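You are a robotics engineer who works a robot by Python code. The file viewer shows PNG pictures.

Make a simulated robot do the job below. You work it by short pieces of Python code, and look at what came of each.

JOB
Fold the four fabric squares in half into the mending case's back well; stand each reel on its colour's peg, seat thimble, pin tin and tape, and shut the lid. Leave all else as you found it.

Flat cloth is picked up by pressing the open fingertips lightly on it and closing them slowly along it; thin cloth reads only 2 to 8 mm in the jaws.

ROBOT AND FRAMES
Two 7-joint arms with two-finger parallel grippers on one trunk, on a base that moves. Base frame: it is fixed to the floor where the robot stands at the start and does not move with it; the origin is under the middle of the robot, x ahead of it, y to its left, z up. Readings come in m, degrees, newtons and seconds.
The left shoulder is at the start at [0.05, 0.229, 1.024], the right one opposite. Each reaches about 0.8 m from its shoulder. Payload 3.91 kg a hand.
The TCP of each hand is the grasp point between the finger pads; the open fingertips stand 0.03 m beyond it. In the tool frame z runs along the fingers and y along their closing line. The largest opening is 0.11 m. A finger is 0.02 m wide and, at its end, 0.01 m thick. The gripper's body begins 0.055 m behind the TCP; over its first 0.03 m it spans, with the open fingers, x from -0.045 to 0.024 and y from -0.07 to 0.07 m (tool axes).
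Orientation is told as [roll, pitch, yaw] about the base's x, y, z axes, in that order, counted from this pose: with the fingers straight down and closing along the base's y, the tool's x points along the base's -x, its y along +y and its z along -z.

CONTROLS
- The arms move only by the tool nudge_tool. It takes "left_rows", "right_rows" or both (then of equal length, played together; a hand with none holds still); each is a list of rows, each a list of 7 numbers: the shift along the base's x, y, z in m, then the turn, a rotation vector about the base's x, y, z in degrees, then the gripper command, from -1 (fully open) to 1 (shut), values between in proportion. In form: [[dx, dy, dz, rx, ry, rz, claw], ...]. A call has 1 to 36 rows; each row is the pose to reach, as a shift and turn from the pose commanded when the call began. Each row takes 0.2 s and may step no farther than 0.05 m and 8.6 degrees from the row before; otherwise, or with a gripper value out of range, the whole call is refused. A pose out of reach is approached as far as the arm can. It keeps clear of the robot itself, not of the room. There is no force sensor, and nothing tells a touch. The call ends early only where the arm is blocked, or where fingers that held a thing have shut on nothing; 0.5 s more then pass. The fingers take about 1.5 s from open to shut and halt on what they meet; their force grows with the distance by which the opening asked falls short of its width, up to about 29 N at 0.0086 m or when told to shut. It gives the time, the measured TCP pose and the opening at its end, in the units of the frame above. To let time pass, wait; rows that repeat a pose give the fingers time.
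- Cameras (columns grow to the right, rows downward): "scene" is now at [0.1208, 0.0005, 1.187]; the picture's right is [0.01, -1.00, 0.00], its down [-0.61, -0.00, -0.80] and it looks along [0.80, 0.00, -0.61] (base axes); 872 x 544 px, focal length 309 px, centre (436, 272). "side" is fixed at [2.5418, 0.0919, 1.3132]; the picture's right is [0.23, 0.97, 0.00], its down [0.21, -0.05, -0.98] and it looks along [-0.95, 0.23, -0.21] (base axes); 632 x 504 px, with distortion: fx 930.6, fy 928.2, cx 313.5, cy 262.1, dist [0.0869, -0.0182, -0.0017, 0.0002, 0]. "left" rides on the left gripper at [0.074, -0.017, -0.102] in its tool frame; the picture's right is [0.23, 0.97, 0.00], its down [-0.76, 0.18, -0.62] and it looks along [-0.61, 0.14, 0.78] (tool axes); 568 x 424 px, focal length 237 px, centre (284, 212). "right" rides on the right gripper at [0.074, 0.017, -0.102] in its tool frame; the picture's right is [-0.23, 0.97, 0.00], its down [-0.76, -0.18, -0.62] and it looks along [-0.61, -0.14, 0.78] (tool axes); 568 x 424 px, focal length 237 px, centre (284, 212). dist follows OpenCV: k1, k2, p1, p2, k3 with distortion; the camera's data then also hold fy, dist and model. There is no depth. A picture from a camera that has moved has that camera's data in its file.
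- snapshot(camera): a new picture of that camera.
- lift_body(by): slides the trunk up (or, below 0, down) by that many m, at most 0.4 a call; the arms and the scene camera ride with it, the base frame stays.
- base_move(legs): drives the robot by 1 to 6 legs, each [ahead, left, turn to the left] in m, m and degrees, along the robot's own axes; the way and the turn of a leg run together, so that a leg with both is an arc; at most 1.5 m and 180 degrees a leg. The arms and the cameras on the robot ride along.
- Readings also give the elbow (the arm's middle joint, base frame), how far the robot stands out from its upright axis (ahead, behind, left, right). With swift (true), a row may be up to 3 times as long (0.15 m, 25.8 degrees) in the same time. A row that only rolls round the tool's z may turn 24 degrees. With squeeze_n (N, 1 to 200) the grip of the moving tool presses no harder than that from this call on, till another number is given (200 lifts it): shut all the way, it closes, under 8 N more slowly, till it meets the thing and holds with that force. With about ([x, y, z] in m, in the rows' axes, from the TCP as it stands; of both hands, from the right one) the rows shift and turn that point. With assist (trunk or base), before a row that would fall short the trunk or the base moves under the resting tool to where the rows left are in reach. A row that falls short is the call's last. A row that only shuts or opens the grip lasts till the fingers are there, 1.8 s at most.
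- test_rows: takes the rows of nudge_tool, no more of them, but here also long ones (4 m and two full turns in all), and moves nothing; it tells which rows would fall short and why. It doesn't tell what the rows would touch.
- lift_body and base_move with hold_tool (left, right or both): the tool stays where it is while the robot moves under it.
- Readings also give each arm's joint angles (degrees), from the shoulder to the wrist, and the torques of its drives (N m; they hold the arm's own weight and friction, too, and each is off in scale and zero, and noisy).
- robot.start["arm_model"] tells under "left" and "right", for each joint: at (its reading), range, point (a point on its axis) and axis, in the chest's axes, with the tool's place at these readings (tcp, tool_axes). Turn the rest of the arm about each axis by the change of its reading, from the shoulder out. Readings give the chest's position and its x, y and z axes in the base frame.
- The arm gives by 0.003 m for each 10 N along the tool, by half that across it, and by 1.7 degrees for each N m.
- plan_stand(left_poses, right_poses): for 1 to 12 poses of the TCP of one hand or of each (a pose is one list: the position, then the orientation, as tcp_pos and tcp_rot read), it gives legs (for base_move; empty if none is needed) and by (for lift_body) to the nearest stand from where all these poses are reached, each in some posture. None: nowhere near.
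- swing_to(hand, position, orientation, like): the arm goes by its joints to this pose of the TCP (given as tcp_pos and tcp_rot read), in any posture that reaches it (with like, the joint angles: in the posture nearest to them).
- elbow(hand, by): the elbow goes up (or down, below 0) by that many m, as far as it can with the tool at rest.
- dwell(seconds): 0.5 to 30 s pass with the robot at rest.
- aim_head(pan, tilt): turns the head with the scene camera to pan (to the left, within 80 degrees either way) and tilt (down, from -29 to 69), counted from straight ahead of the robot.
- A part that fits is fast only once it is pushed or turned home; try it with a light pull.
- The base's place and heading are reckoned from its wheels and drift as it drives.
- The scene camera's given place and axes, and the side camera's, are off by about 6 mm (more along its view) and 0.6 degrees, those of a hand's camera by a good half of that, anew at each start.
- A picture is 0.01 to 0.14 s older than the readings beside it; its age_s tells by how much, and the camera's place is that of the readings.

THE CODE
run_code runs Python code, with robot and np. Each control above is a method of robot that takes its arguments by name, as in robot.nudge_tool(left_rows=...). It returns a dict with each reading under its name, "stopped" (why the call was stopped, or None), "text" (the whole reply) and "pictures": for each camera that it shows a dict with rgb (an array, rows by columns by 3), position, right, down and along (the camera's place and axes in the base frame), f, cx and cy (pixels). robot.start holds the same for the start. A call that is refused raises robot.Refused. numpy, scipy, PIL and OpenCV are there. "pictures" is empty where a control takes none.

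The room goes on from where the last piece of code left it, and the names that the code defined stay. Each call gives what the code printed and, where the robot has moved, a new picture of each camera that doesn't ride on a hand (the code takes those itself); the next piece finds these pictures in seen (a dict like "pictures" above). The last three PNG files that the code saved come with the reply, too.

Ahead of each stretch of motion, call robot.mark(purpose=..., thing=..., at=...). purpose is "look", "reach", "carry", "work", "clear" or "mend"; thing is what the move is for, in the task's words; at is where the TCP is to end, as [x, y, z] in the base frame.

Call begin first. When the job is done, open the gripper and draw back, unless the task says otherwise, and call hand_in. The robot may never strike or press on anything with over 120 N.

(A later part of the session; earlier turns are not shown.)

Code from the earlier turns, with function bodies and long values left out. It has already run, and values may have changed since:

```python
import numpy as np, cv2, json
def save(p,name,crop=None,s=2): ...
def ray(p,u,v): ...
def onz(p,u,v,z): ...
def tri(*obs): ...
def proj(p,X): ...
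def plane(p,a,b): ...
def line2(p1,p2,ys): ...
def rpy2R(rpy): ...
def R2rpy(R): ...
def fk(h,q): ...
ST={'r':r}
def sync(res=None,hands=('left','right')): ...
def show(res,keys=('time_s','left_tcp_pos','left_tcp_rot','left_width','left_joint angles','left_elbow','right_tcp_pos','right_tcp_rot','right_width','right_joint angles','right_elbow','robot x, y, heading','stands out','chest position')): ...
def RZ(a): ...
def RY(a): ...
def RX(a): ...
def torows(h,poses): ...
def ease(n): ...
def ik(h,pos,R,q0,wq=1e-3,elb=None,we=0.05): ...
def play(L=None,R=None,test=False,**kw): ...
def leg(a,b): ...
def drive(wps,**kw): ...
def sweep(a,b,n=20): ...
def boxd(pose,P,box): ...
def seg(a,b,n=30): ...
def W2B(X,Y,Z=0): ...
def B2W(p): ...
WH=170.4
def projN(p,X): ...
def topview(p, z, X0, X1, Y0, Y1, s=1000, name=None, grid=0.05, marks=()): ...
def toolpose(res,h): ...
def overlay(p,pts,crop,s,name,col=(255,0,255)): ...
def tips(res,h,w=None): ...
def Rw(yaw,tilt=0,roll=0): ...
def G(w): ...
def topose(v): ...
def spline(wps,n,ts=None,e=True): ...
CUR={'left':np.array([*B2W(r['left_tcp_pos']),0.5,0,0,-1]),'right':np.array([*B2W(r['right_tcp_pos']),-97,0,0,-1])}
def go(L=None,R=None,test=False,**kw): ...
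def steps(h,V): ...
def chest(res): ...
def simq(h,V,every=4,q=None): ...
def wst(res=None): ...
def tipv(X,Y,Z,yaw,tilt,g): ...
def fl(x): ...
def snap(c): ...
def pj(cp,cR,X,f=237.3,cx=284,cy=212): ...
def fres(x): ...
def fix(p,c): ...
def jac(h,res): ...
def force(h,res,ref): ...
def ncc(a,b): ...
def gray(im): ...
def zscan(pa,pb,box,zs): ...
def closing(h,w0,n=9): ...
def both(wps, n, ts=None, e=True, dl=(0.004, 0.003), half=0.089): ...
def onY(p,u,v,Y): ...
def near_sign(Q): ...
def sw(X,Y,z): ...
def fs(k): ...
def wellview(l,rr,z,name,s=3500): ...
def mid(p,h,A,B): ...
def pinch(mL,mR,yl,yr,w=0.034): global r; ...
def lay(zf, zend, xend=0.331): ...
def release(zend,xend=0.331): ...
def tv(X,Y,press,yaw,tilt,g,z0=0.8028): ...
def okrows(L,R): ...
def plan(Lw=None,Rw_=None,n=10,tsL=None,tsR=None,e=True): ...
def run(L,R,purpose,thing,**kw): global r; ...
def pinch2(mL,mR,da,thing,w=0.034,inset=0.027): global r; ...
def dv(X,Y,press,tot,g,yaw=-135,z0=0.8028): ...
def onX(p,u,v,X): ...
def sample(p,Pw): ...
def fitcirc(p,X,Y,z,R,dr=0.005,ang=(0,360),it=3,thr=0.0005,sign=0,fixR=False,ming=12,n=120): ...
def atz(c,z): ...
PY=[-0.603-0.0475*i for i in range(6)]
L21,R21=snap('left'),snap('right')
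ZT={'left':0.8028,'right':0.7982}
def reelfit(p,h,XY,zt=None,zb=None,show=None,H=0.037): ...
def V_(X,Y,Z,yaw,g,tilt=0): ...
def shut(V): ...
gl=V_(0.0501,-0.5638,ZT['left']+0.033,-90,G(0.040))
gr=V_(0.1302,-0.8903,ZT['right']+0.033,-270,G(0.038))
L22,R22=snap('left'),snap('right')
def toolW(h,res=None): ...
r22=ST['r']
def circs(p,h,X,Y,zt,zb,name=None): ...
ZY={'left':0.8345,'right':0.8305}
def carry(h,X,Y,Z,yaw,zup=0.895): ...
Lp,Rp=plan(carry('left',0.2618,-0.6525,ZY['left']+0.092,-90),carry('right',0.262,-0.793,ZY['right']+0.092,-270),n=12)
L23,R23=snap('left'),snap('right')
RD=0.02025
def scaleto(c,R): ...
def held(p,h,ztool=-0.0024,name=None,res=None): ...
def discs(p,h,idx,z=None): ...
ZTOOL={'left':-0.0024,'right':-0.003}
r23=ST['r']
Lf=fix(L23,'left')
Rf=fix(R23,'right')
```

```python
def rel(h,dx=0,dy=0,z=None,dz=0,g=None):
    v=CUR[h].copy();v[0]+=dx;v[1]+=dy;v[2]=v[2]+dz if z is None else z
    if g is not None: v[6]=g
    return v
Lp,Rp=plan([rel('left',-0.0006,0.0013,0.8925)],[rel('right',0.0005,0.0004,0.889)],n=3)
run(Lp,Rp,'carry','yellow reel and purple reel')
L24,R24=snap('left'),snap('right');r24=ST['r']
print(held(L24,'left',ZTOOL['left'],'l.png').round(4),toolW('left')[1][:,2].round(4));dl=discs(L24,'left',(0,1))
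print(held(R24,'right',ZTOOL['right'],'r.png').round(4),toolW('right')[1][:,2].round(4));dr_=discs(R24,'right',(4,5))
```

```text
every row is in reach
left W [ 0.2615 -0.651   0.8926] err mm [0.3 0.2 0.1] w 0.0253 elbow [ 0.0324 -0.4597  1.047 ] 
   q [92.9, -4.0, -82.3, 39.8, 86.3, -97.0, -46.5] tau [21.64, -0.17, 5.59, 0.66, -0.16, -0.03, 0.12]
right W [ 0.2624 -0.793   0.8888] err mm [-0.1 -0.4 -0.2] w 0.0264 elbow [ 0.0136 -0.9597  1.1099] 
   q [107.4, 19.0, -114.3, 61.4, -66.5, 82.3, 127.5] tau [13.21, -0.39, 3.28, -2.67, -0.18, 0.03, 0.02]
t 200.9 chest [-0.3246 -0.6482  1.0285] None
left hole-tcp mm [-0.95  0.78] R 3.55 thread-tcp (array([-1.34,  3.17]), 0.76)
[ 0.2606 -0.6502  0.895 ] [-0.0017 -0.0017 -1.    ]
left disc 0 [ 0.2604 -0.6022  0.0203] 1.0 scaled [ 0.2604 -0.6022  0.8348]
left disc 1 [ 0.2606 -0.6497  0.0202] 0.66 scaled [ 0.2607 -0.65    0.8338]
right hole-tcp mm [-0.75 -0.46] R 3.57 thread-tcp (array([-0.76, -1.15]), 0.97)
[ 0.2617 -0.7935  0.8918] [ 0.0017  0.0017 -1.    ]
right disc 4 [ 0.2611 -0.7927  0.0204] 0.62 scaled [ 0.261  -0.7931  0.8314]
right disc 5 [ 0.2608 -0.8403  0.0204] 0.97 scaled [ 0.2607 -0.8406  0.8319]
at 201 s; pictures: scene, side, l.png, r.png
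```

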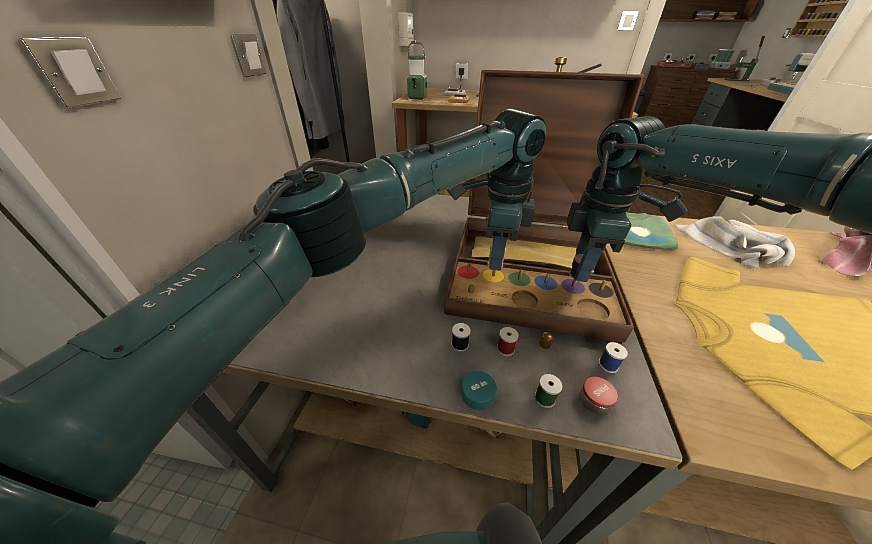

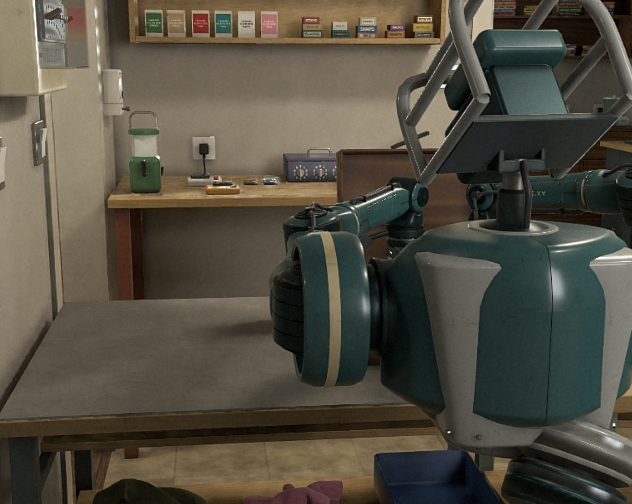

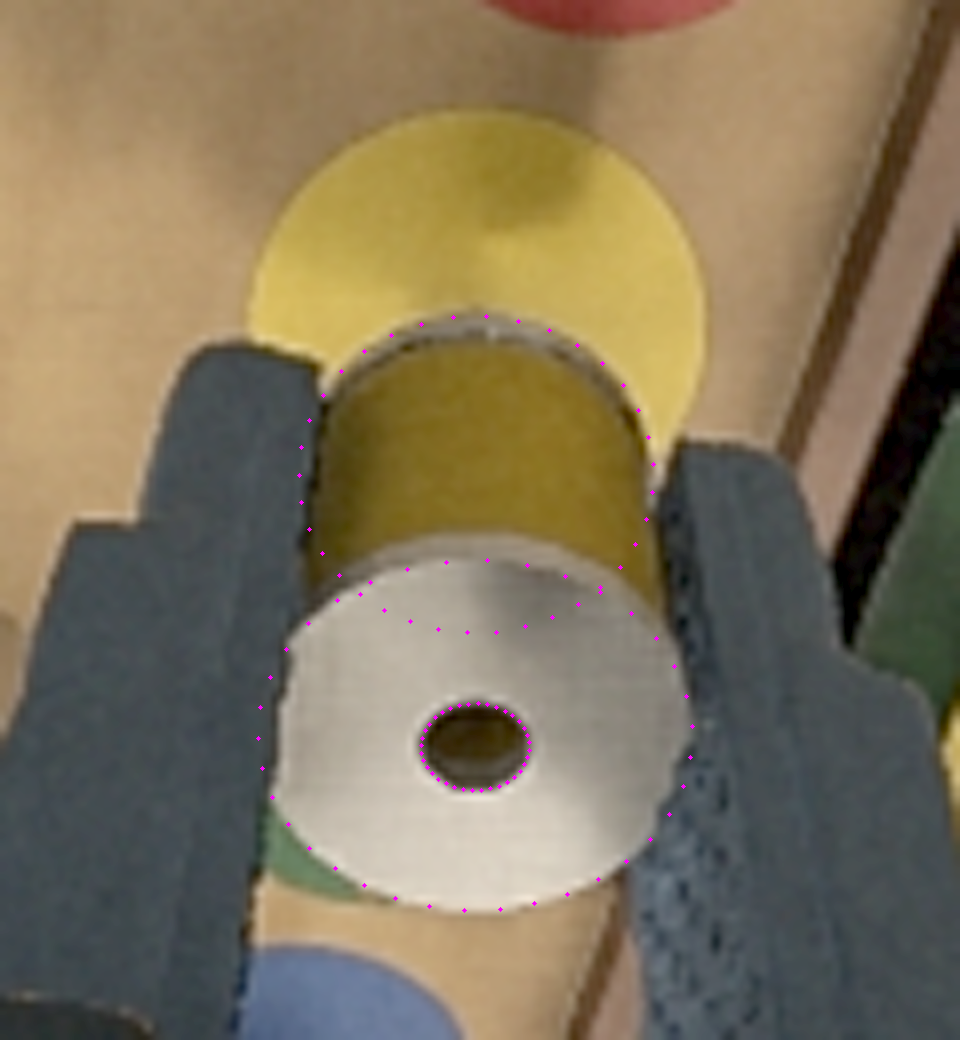

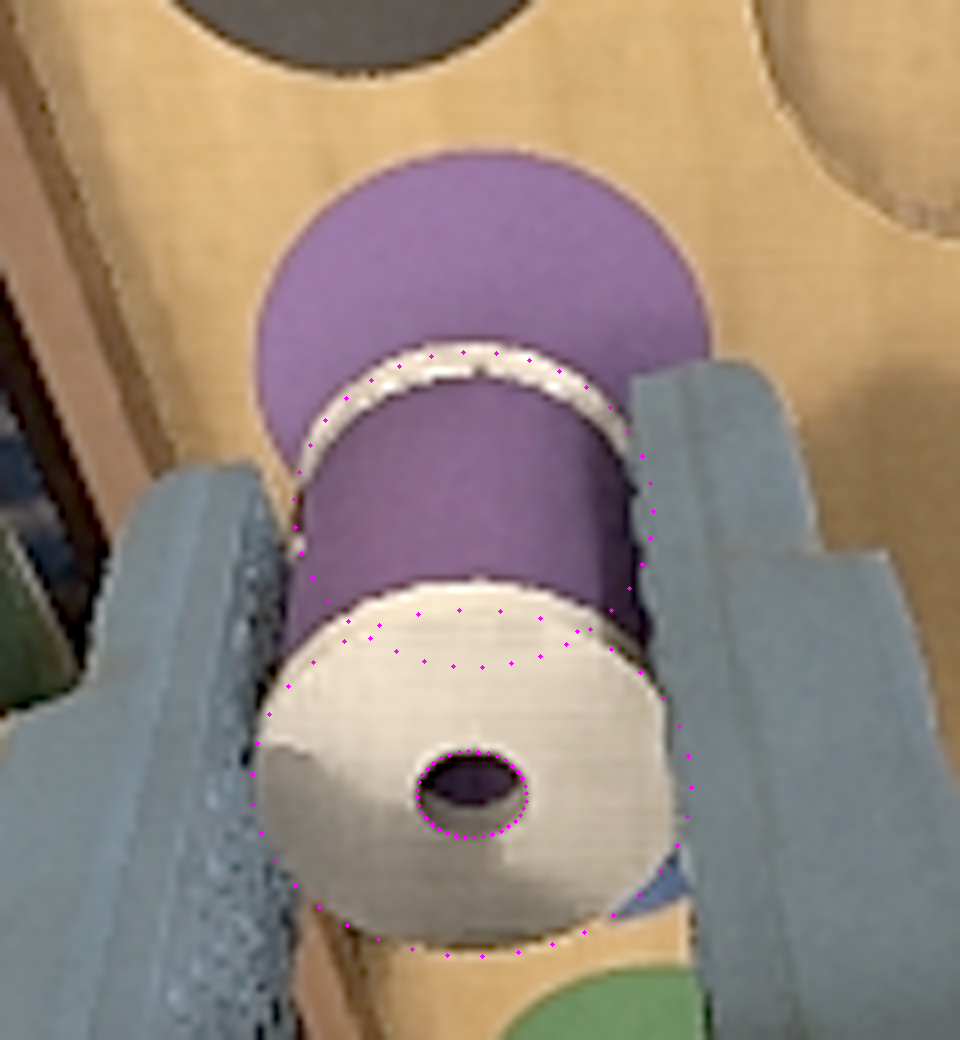

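```python
Lp,Rp=plan([rel('left',0,0.0002,0.889),rel('left',0,0.0002,0.8678)],[rel('right',-0.0006,0.0006,0.8855),rel('right',-0.0006,0.0006,0.8648)],n=7,tsL=[0,1,3],tsR=[0,1,3])
run(Lp,Rp,'carry','yellow reel and purple reel')
L25,R25=snap('left'),snap('right');r25=ST['r']
print(held(L25,'left',ZTOOL['left'],'l.png').round(4),toolW('left')[1][:,2].round(4));dl=discs(L25,'left',(0,1))
print(held(R25,'right',ZTOOL['right'],'r.png').round(4),toolW('right')[1][:,2].round(4));dr_=discs(R25,'right',(4,5))
```

```text
every row is in reach
left W [ 0.2616 -0.6511  0.8674] err mm [ 0.4 -0.1 -0.4] w 0.0253 elbow [ 0.0329 -0.4566  1.0331] 
   q [90.4, -3.4, -82.8, 41.0, 84.9, -95.0, -45.9] tau [22.03, -0.56, 5.62, 0.63, -0.13, 0.05, 0.04]
right W [ 0.262  -0.7921  0.8652] err mm [ 0.1 -0.1  0.4] w 0.0264 elbow [ 0.0168 -0.9605  1.0999] 
   q [105.4, 19.1, -115.0, 62.2, -67.6, 79.9, 128.0] tau [12.94, -0.57, 3.5, -2.64, -0.19, 0.01, -0.02]
t 202.7 chest [-0.3245 -0.6482  1.0285] None
left hole-tcp mm [-0.76  0.9 ] R 3.55 thread-tcp (array([0.16, 1.72]), 0.54)
[ 0.2609 -0.6502  0.8698] [-0.     -0.0017 -1.    ]
left disc 0 [ 0.2608 -0.6019  0.0202] 1.0 scaled [ 0.2608 -0.6019  0.8344]
left disc 1 [ 0.2611 -0.6482  0.0192] 0.38 scaled [ 0.2619 -0.652   0.8272]
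right hole-tcp mm [-0.94 -0.51] R 3.58 thread-tcp (array([-0.98, -1.14]), 1.0)
[ 0.261  -0.7926  0.8682] [ 0.0017  0.0017 -1.    ]
right disc 4 [ 0.2609 -0.7911  0.0215] 0.46 scaled [ 0.2599 -0.7953  0.8381]
right disc 5 [ 0.2607 -0.8399  0.0204] 0.97 scaled [ 0.2605 -0.8402  0.8316]
at 203 s; pictures: scene, side, l.png, r.png
```

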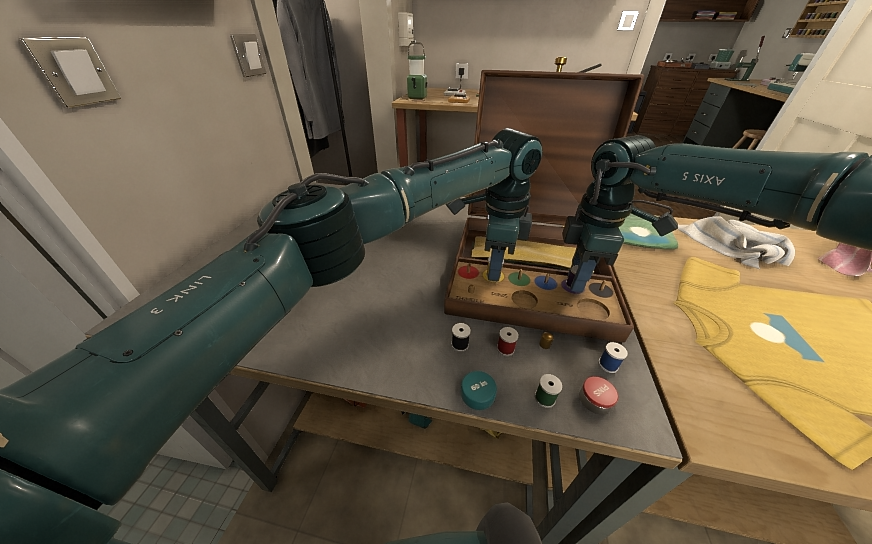

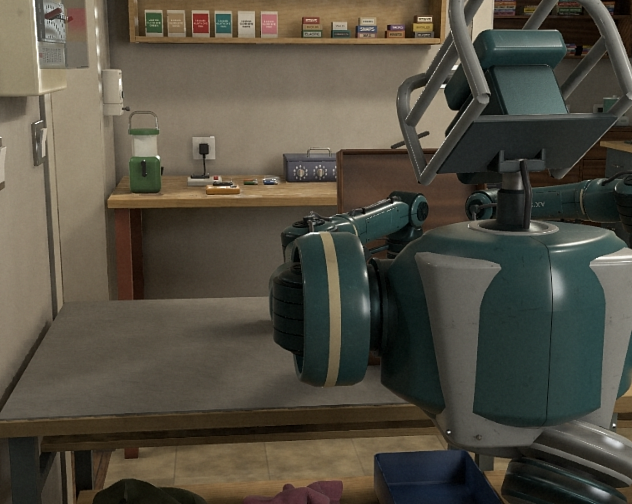

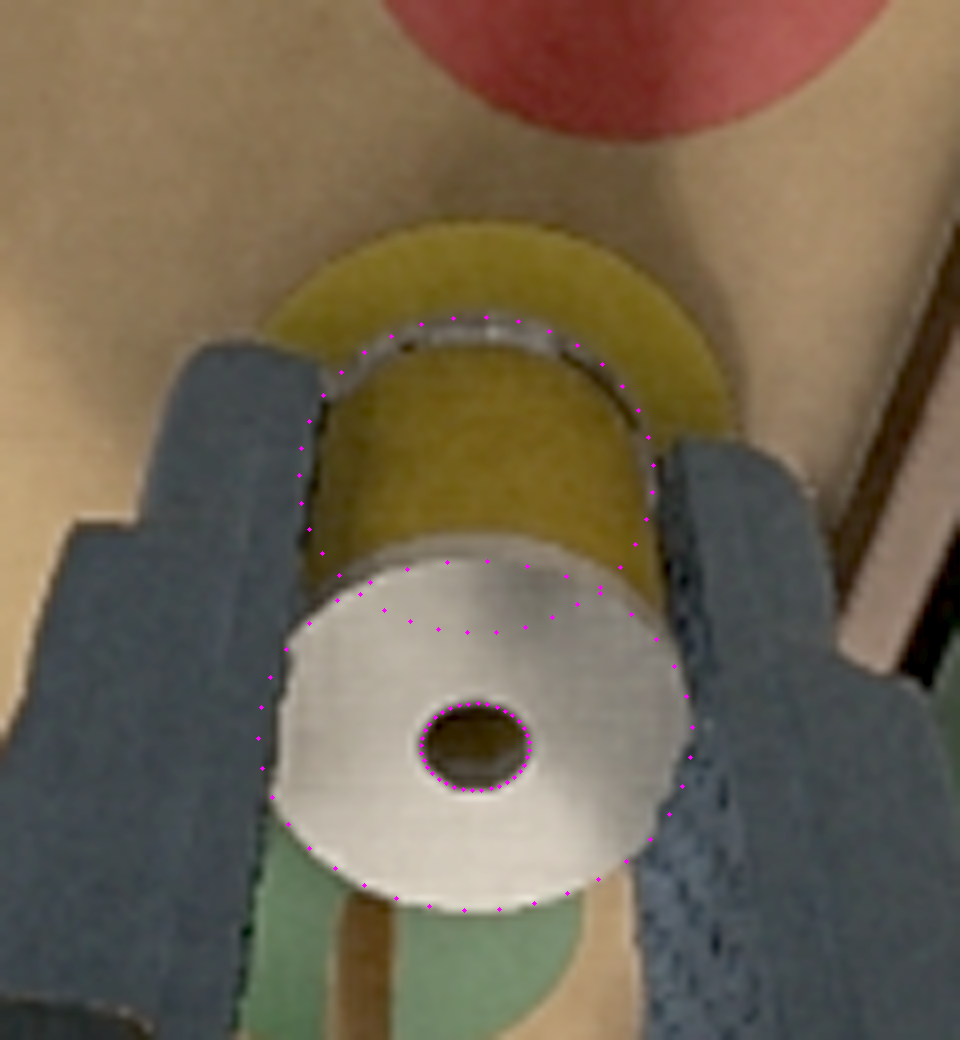

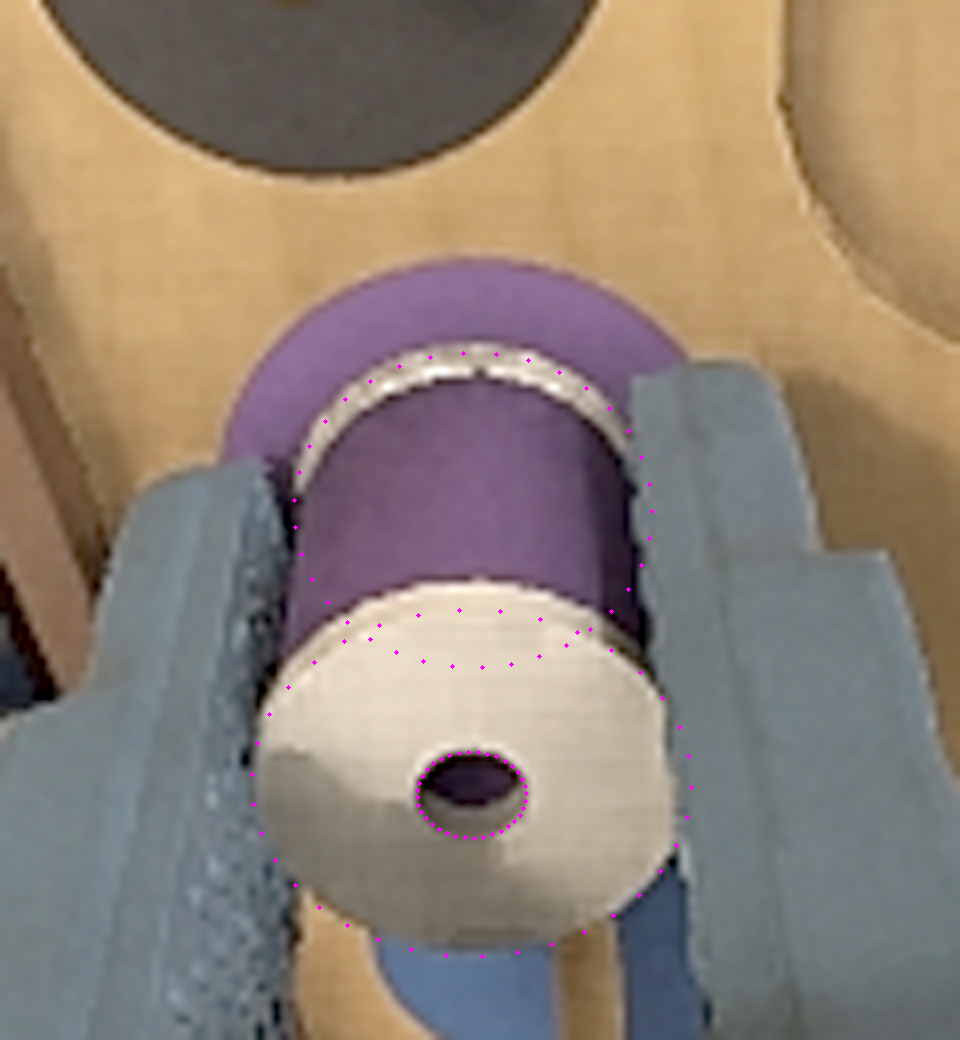

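```python
def letgo(h,w):
    return [rel(h,g=G(w))]
def leave(h,w,tgt,zup=0.052):
    c=CUR[h];d=tgt[:2]-c[:2];dy=tgt[3]-c[3]
    return [rel(h,dz=0.03,g=G(w)),V_(c[0]+0.12*d[0],c[1]+0.12*d[1],c[2]+zup,c[3]+0.1*dy,G(w)),V_(c[0]+0.6*d[0],c[1]+0.6*d[1],max(c[2]+zup-0.003,tgt[2]),c[3]+0.6*dy,(G(w)+tgt[6])/2),tgt]
def planleave(tl=None,tr=None,wl=0.033,wr=0.033,n=11,zup=0.052):
    sv={k:v.copy() for k,v in CUR.items()};a=b=None
    if tl is not None: a=letgo('left',wl);CUR['left']=a[-1]
    if tr is not None: b=letgo('right',wr);CUR['right']=b[-1]
    Lp,Rp=plan(None if tl is None else leave('left',wl,tl,zup),None if tr is None else leave('right',wr,tr,zup),n=n)
    CUR.update(sv)
    return (None if a is None else a+Lp),(None if b is None else b+Rp)
cb=fitcirc(fix(R21,'right'),0.1215,-0.834,0.8342,0.0035,dr=0.003,sign=1,ming=4,thr=0.0004);print(cb['X'],cb['Y'],cb['R'])
Lp,Rp=planleave(V_(0.118,-0.680,0.897,-90,G(0.04)),V_(cb['X'],cb['Y'],0.893,-270,G(0.04)))
print(np.round(Lp,3))
run(Lp[:4],Rp[:4],'clear','yellow reel and purple reel') if False else None
def run2(L,R,k,p1,t1,p2,t2,**kw):
    "one flowing path, marked by its later purpose; the first k rows (letting go) are played under their own mark"
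    t=go(L,R,test=True)
    if 'every row' not in t['text']: return False
    ok=run(None if L is None else L[:k],None if R is None else R[:k],p1,t1,**kw)
    return ok and run(None if L is None else L[k:],None if R is None else R[k:],p2,t2)
run2(Lp,Rp,1,'clear','yellow reel and purple reel','reach','red reel and blue reel')
L26,R26=snap('left'),snap('right')
def standing(p,h,X,Y,name=None):
    pf=fix(p,h);zt=ZT[h]+(0.0353 if h=='left' else 0.036)
    c=fitcirc(pf,X,Y,zt,0.014,dr=0.006,sign=-1,ming=8,thr=0.0004)
    ho=fitcirc(pf,c['X'],c['Y'],zt,0.0035,dr=0.002,sign=1,ming=5,thr=0.0003)
    print(h,'top',np.round([c['X'],c['Y'],c['R']],4),'hole',np.round([ho['X'],ho['Y'],ho['R']],4),'cmd',CUR[h][:2].round(4))
    return np.array([ho['X'],ho['Y']])
pl=standing(L26,'left',0.118,-0.68);pr=standing(R26,'right',cb['X'],cb['Y'])
save(L26,'a.png',None,2);save(R26,'b.png',None,2)
```

```text
0.12089890630131912 -0.8349010821862282 0.0034619955565745398
[[  0.261  -0.651   0.868 -90.      0.      0.      0.4  ]
 [  0.261  -0.651   0.879 -90.      0.      0.      0.4  ]
 [  0.261  -0.651   0.894 -90.      0.      0.      0.4  ]
 [  0.256  -0.652   0.911 -90.      0.      0.      0.4  ]
 [  0.24   -0.655   0.92  -90.      0.      0.      0.399]
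 [  0.221  -0.659   0.919 -90.      0.      0.      0.386]
 [  0.198  -0.664   0.918 -90.      0.      0.      0.362]
 [  0.177  -0.668   0.917 -90.      0.      0.      0.338]
 [  0.158  -0.672   0.914 -90.      0.      0.      0.318]
 [  0.141  -0.675   0.908 -90.      0.      0.      0.3  ]
 [  0.128  -0.678   0.902 -90.      0.      0.      0.284]
 [  0.118  -0.68    0.897 -90.      0.      0.      0.273]]
every row is in reach
every row is in reach
left W [ 0.2617 -0.651   0.8674] err mm [ 0.5  0.  -0.4] w 0.0334 elbow [ 0.0329 -0.4566  1.0331] 
   q [90.4, -3.4, -82.8, 41.0, 84.9, -94.9, -45.9] tau [22.25, -1.43, 5.64, 0.55, -0.15, 0.01, 0.01]
right W [ 0.2619 -0.7923  0.8651] err mm [ 0.  -0.3  0.3] w 0.0326 elbow [ 0.0169 -0.9614  1.1   ] 
   q [105.4, 19.1, -115.0, 62.2, -67.6, 79.9, 128.0] tau [13.03, -1.49, 3.48, -3.12, -0.17, 0.04, 0.02]
t 203.2 chest [-0.3246 -0.6482  1.0285] None
every row is in reach
left W [ 0.1181 -0.6792  0.8962] err mm [ 0.1  0.8 -0.8] w 0.0394 elbow [ 0.0347 -0.3943  1.037 ] 
   q [91.2, 8.1, -80.8, 85.5, 90.5, -99.3, -12.6] tau [18.72, -1.1, 8.55, -0.19, 0.0, -0.02, -0.01]
right W [ 0.121  -0.8355  0.8935] err mm [ 0.1 -0.6  0.5] w 0.0396 elbow [-0.0588 -1.0715  1.139 ] 
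   q [119.6, 42.1, -117.9, 105.7, -70.8, 77.7, 146.1] tau [9.31, -3.2, 4.31, -2.83, -0.14, 0.1, 0.01]
t 205.9 chest [-0.3245 -0.6481  1.028 ] None
left top [ 0.118  -0.6807  0.0141] hole [ 0.1181 -0.6808  0.0034] cmd [ 0.118 -0.68 ]
right top [ 0.1209 -0.8347  0.0143] hole [ 0.1211 -0.8342  0.0034] cmd [ 0.1209 -0.8349]
at 206 s; pictures: scene, side, a.png, b.png
```

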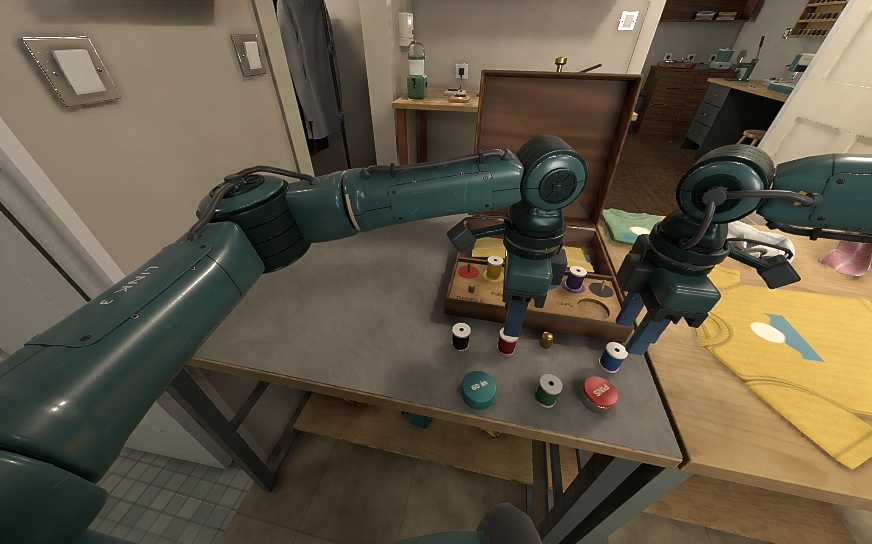

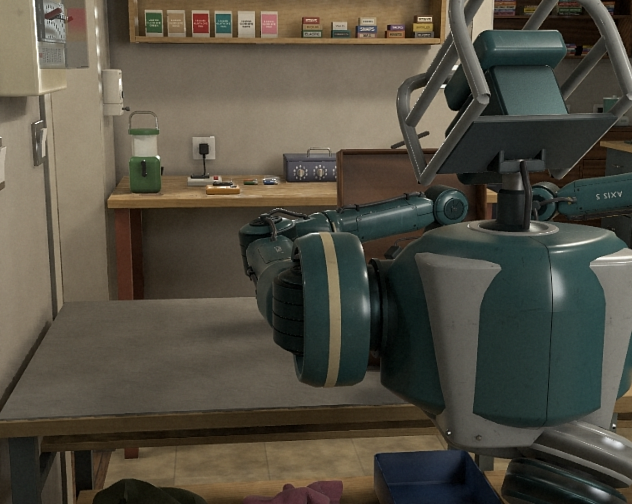

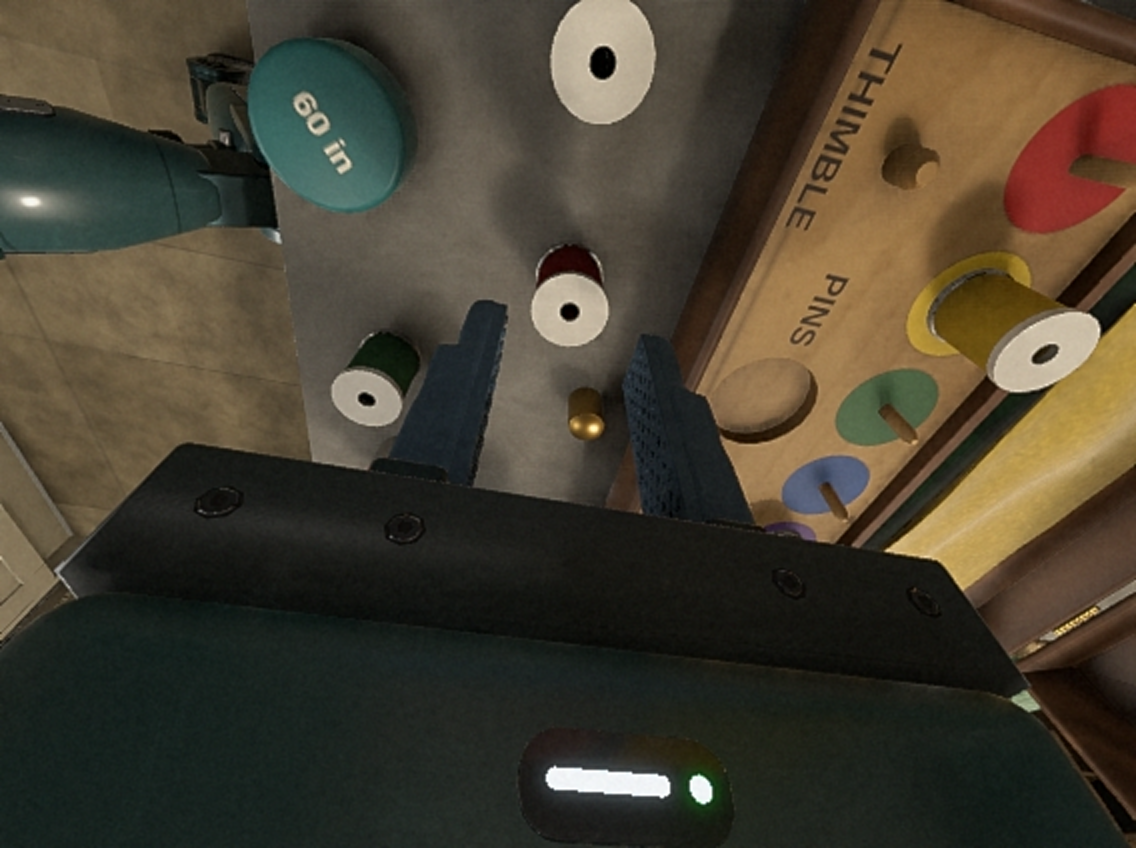

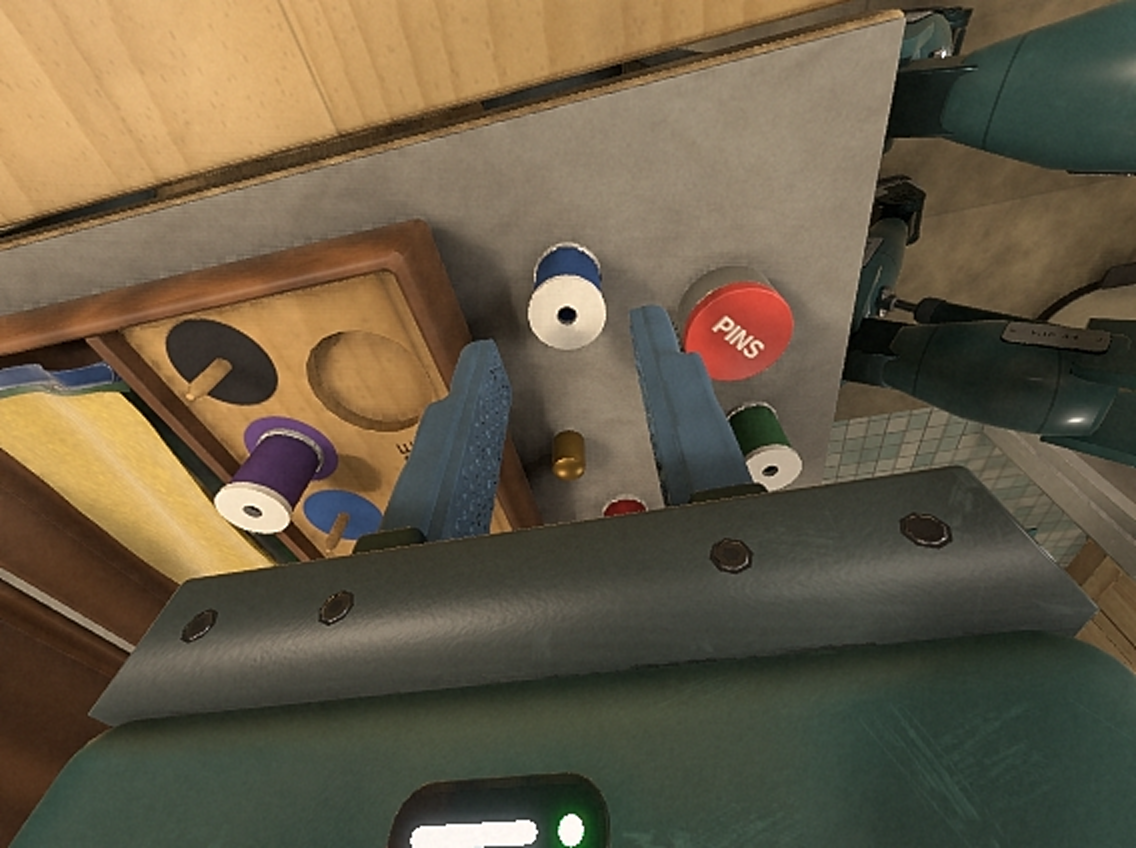

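```python
def down(h,X,Y,z,w,yaw=None):
    c=CUR[h];yaw=c[3] if yaw is None else yaw
    return [V_(X,Y,c[2]-0.027,yaw,c[6]),V_(X,Y,z,yaw,G(w))]
def carry2(h,X,Y,Zend,yaw,ztop):
    c=CUR[h];d=np.array([X,Y])-c[:2];dy=yaw-c[3]
    return [V_(c[0],c[1],c[2]+0.04,c[3],1),V_(c[0]+d[0]*0.17,c[1]+d[1]*0.17,ztop-0.01,c[3]+dy*0.15,1),V_(c[0]+d[0]*0.6,c[1]+d[1]*0.6,ztop+0.003,c[3]+dy*0.65,1),V_(c[0]+d[0]*0.96,c[1]+d[1]*0.96,ztop-0.007,yaw,1),V_(X,Y,(ztop-0.007+Zend)/2,yaw,1),V_(X,Y,Zend,yaw,1)]
Lp,Rp=plan(down('left',pl[0]+0.0006,pl[1]-0.0006,ZT['left']+0.033,0.038),down('right',pr[0]+0.0006,pr[1]+0.0002,ZT['right']+0.033,0.038),n=5)
ok=run(shut(Lp),shut(Rp),'reach','red reel and blue reel',squeeze_n=8)
r27=ST['r'];L27,R27=snap('left'),snap('right')
hl=held(L27,'left',ZTOOL['left'],'l.png');hr=held(R27,'right',ZTOOL['right'],'r.png')
ol=hl[:2]-toolW('left')[0][:2];orr=hr[:2]-toolW('right')[0][:2];print(ol,orr)
```

```text
every row is in reach
left W [ 0.119  -0.6815  0.8359] err mm [ 0.4 -0.1  0.1] w 0.0271 elbow [ 0.0334 -0.3936  1.0039] 
   q [85.3, 8.2, -84.5, 86.0, 85.1, -94.4, -12.8] tau [18.35, -1.39, 8.9, 0.49, -0.09, 0.03, 0.11]
right W [ 0.1218 -0.8345  0.8311] err mm [ 0.  -0.5 -0.1] w 0.0257 elbow [-0.0441 -1.0679  1.1139] 
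   q [112.9, 41.2, -120.7, 106.3, -77.1, 71.1, 148.5] tau [9.97, -2.36, 4.17, -1.93, -0.19, 0.0, 0.01]
t 208.5 chest [-0.3245 -0.6482  1.0279] None
left hole-tcp mm [-0.77  1.4 ] R 3.49 thread-tcp (array([-1.26,  2.38]), 0.76)
right hole-tcp mm [-0.9   1.41] R 3.59 thread-tcp (array([-0.91,  0.59]), 1.0)
[-0.0008  0.0014] [-0.0009  0.0014]
at 209 s; pictures: scene, side, l.png, r.png
```

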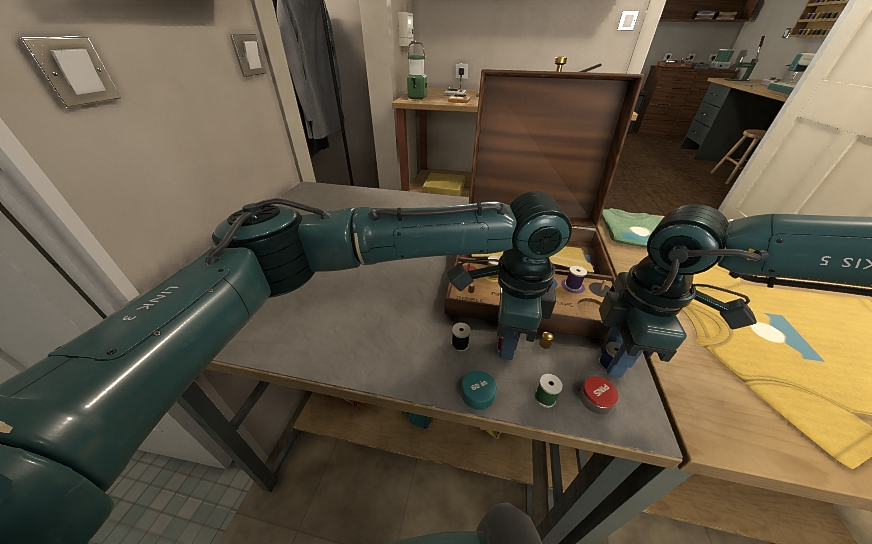

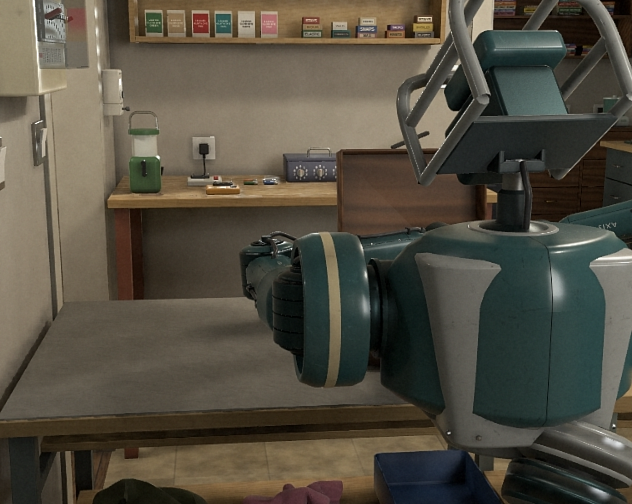

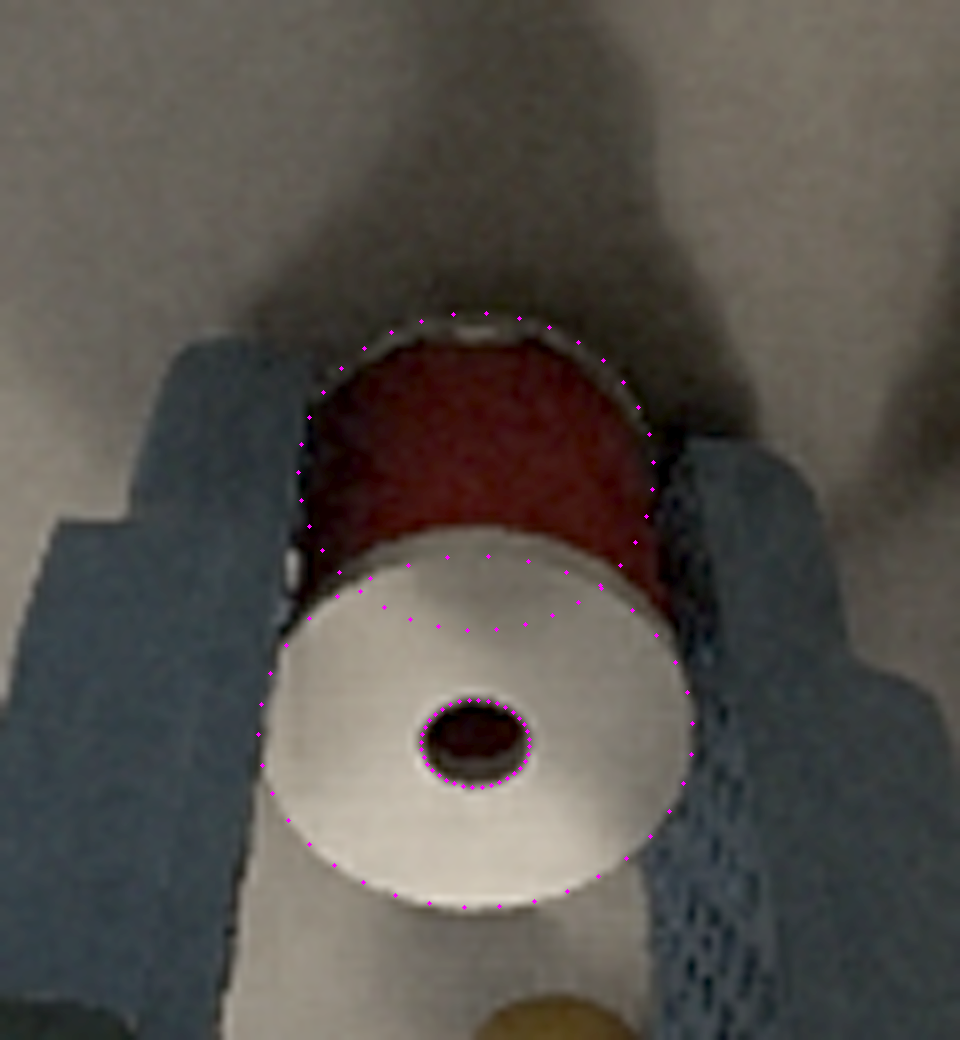

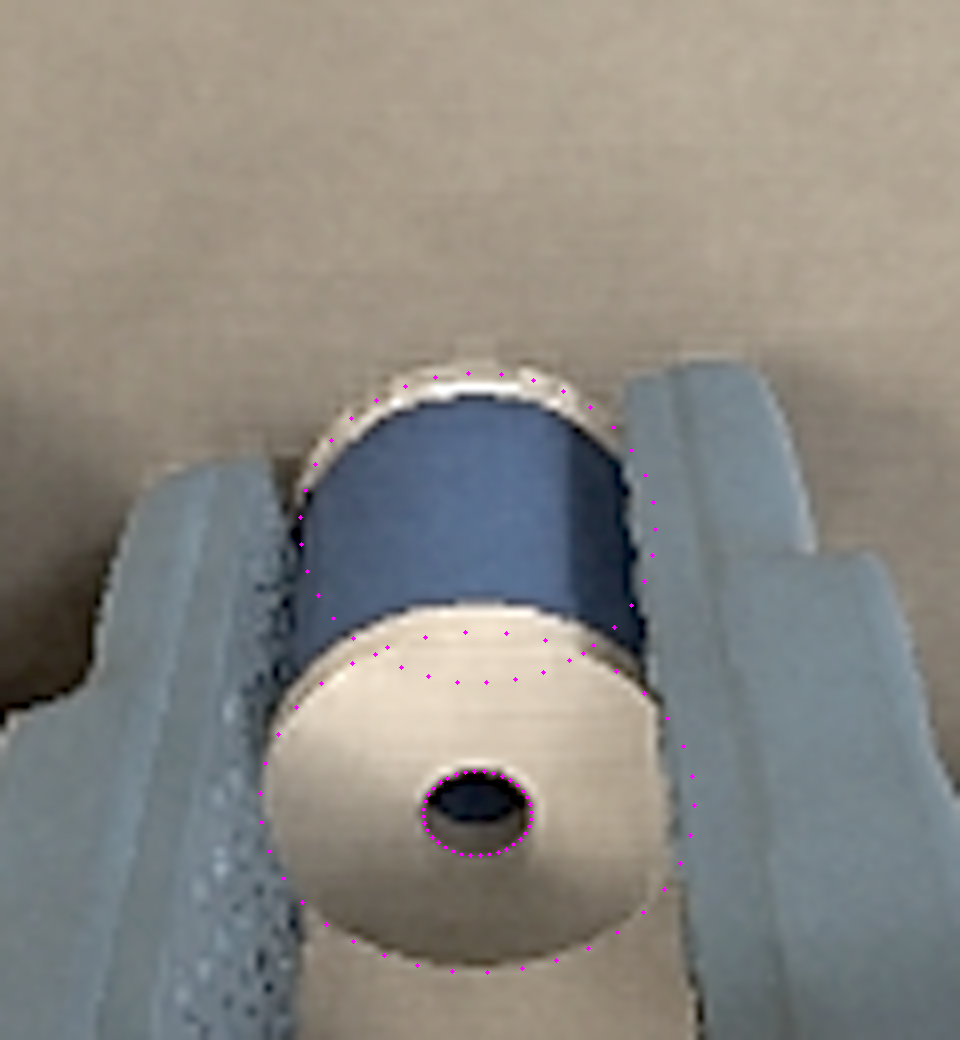

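```python
Lp,Rp=plan(carry2('left',0.2610,-0.6038,0.8935,-90,0.922),carry2('right',0.2622,-0.7460,0.890,-270,0.919),n=14)
run(Lp,Rp,'carry','red reel and blue reel')
L28,R28=snap('left'),snap('right')
hl=held(L28,'left',ZTOOL['left'],'l.png');print(hl.round(4));dl=discs(L28,'left',(0,))
hr=held(R28,'right',ZTOOL['right'],'r.png');print(hr.round(4));dr_=discs(R28,'right',(3,4,5),0.8316)
```

```text
every row is in reach
left W [ 0.262  -0.6034  0.8929] err mm [ 1.   0.4 -0.6] w 0.0271 elbow [ 0.0353 -0.4098  1.042 ] 
   q [91.6, 5.2, -80.7, 49.7, 85.3, -98.2, -45.8] tau [21.94, -1.33, 6.41, 0.53, -0.17, 0.09, 0.06]
right W [ 0.2623 -0.7463  0.8902] err mm [ 0.1 -0.3  0.2] w 0.0257 elbow [ 0.022  -0.9258  1.1079] 
   q [106.3, 12.5, -112.8, 57.4, -66.2, 83.2, 130.4] tau [13.68, -0.08, 3.01, -2.8, -0.23, -0.09, 0.06]
t 211.7 chest [-0.3245 -0.6481  1.0294] None
left hole-tcp mm [-0.93  0.85] R 3.52 thread-tcp (array([-1.05,  2.03]), 0.78)
[ 0.2611 -0.6025  0.8953]
left disc 0 [ 0.2617 -0.6017  0.0204] 0.62 scaled [ 0.2617 -0.6014  0.8353]
right hole-tcp mm [-0.87  1.17] R 3.54 thread-tcp (array([-0.81,  0.35]), 1.0)
[ 0.2615 -0.7451  0.8932]
right disc 3 [ 0.2614 -0.7452  0.0202] 0.6 scaled [ 0.2615 -0.7451  0.8314]
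right disc 4 [ 0.2612 -0.7924  0.0204] 0.62 scaled [ 0.2611 -0.7926  0.8327]
right disc 5 [ 0.2609 -0.8401  0.0204] 0.35 scaled [ 0.2608 -0.8399  0.8328]
at 212 s; pictures: scene, side, l.png, r.png
```

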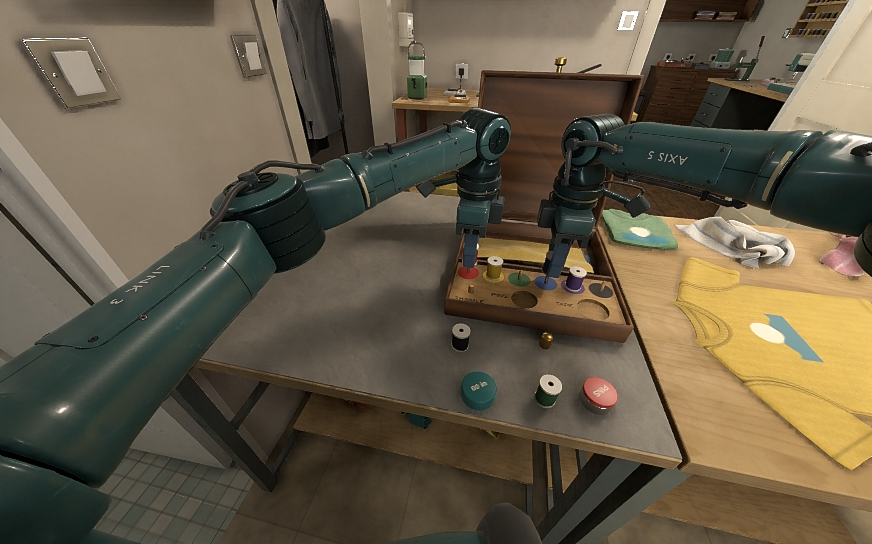

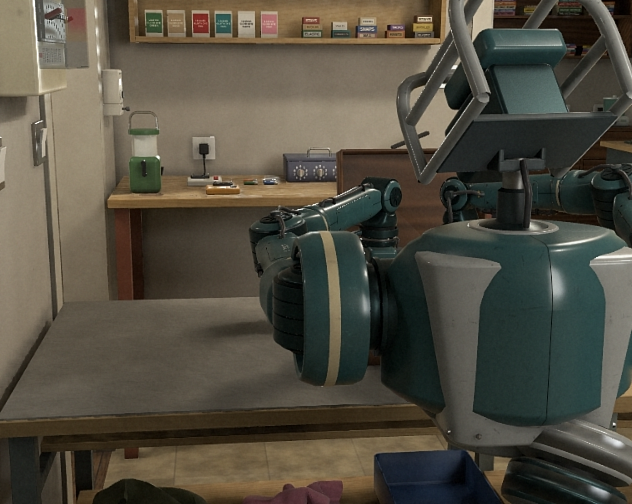

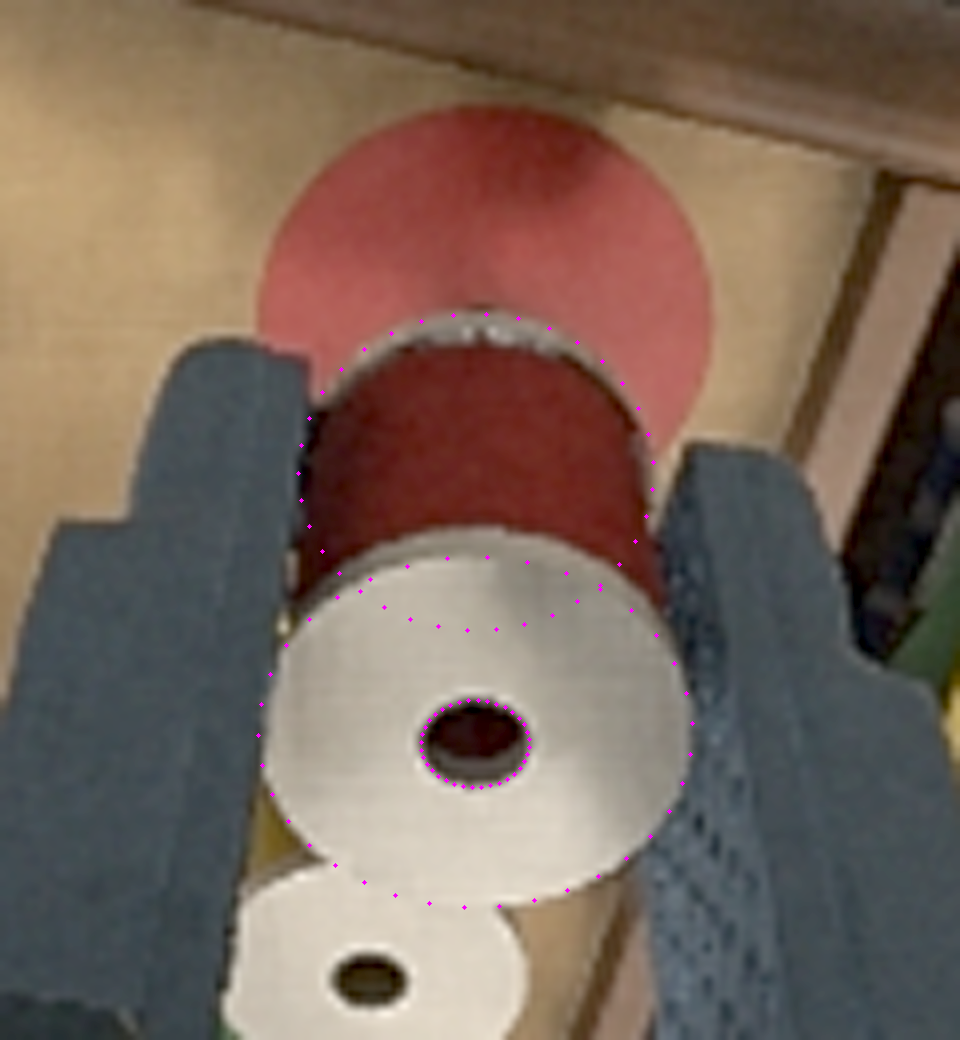

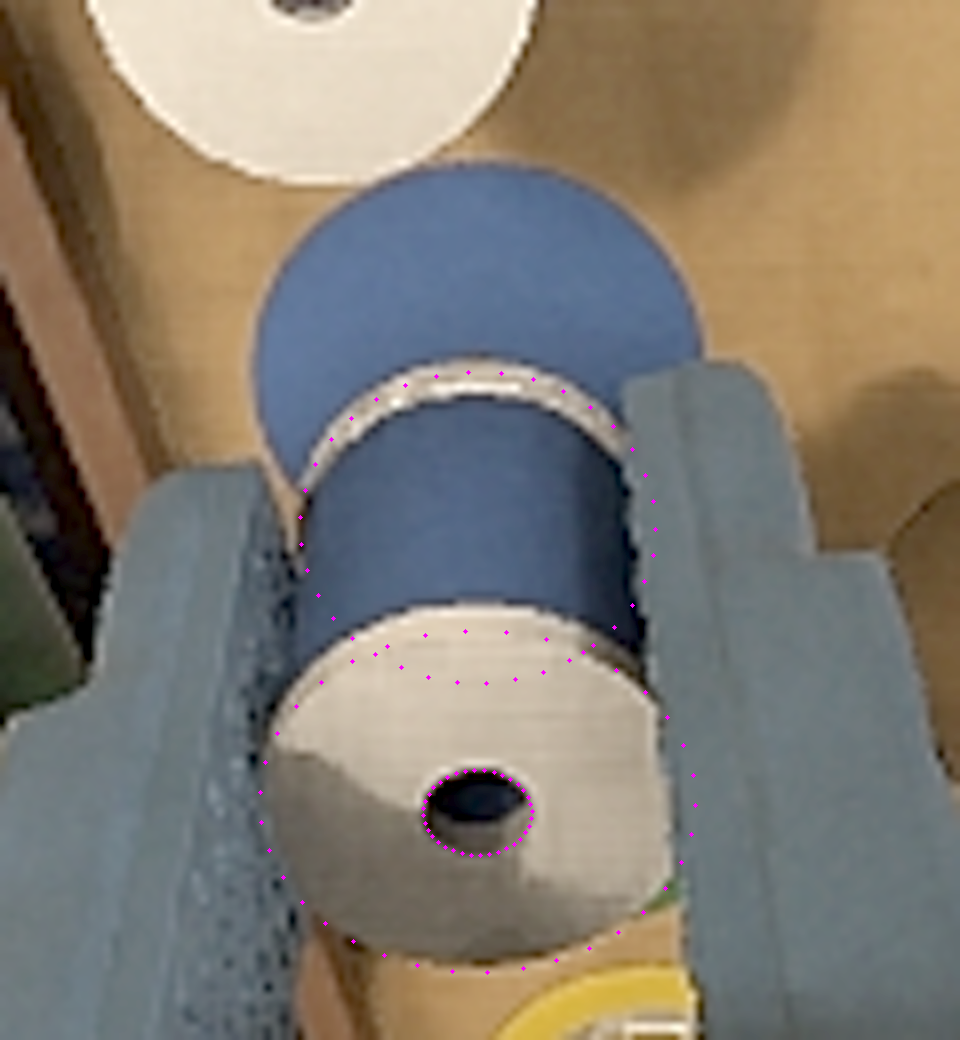

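```python
Lp,Rp=plan([rel('left',0.0006,0.0007,0.8895),rel('left',0.0006,0.0007,0.8678)],[rel('right',0,0.0002,0.886),rel('right',0,0.0002,0.8646)],n=7,tsL=[0,1,3],tsR=[0,1,3])
run(Lp,Rp,'carry','red reel and blue reel')
L29,R29=snap('left'),snap('right')
print(held(L29,'left',ZTOOL['left'],'l.png').round(4))
print(held(R29,'right',ZTOOL['right'],'r.png').round(4))
# next things, from the stored hand pictures
for nm,p,h,xy in(('green',R26,'right',(0.047,-0.737)),('green',L26,'left',(0.046,-0.736)),('black',L26,'left',(0.112,-0.609))):
    c=fitcirc(fix(p,h),*xy,ZT[h]+0.0357,0.0035,dr=0.003,sign=1,ming=4,thr=0.0004);print(nm,h,np.round([c['X'],c['Y'],c['R']],4))
```

```text
every row is in reach
left W [ 0.2619 -0.6026  0.8675] err mm [ 0.3  0.5 -0.3] w 0.0271 elbow [ 0.0358 -0.4076  1.0279] 
   q [89.1, 5.7, -81.2, 50.8, 83.9, -96.0, -45.5] tau [21.88, -0.86, 6.61, 0.89, -0.13, 0.04, 0.06]
right W [ 0.2624 -0.7458  0.8648] err mm [0.2 0.  0.2] w 0.0255 elbow [ 0.0253 -0.9265  1.0961] 
   q [104.0, 12.7, -113.5, 58.1, -67.4, 80.6, 130.8] tau [12.96, -0.89, 3.0, -2.69, -0.24, 0.08, 0.0]
t 213.5 chest [-0.3245 -0.648   1.0294] None
left hole-tcp mm [-0.9   0.84] R 3.51 thread-tcp (array([-0.65,  1.16]), 0.88)
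[ 0.261  -0.6017  0.8699]
right hole-tcp mm [-0.89  1.04] R 3.54 thread-tcp (array([-0.89,  0.51]), 1.0)
[ 0.2616 -0.7447  0.8678]
green right [ 0.0464 -0.7375  0.0034]
green left [ 0.0452 -0.7374  0.0034]
black left [ 0.1104 -0.6089  0.0035]
at 214 s; pictures: scene, side, l.png, r.png
```

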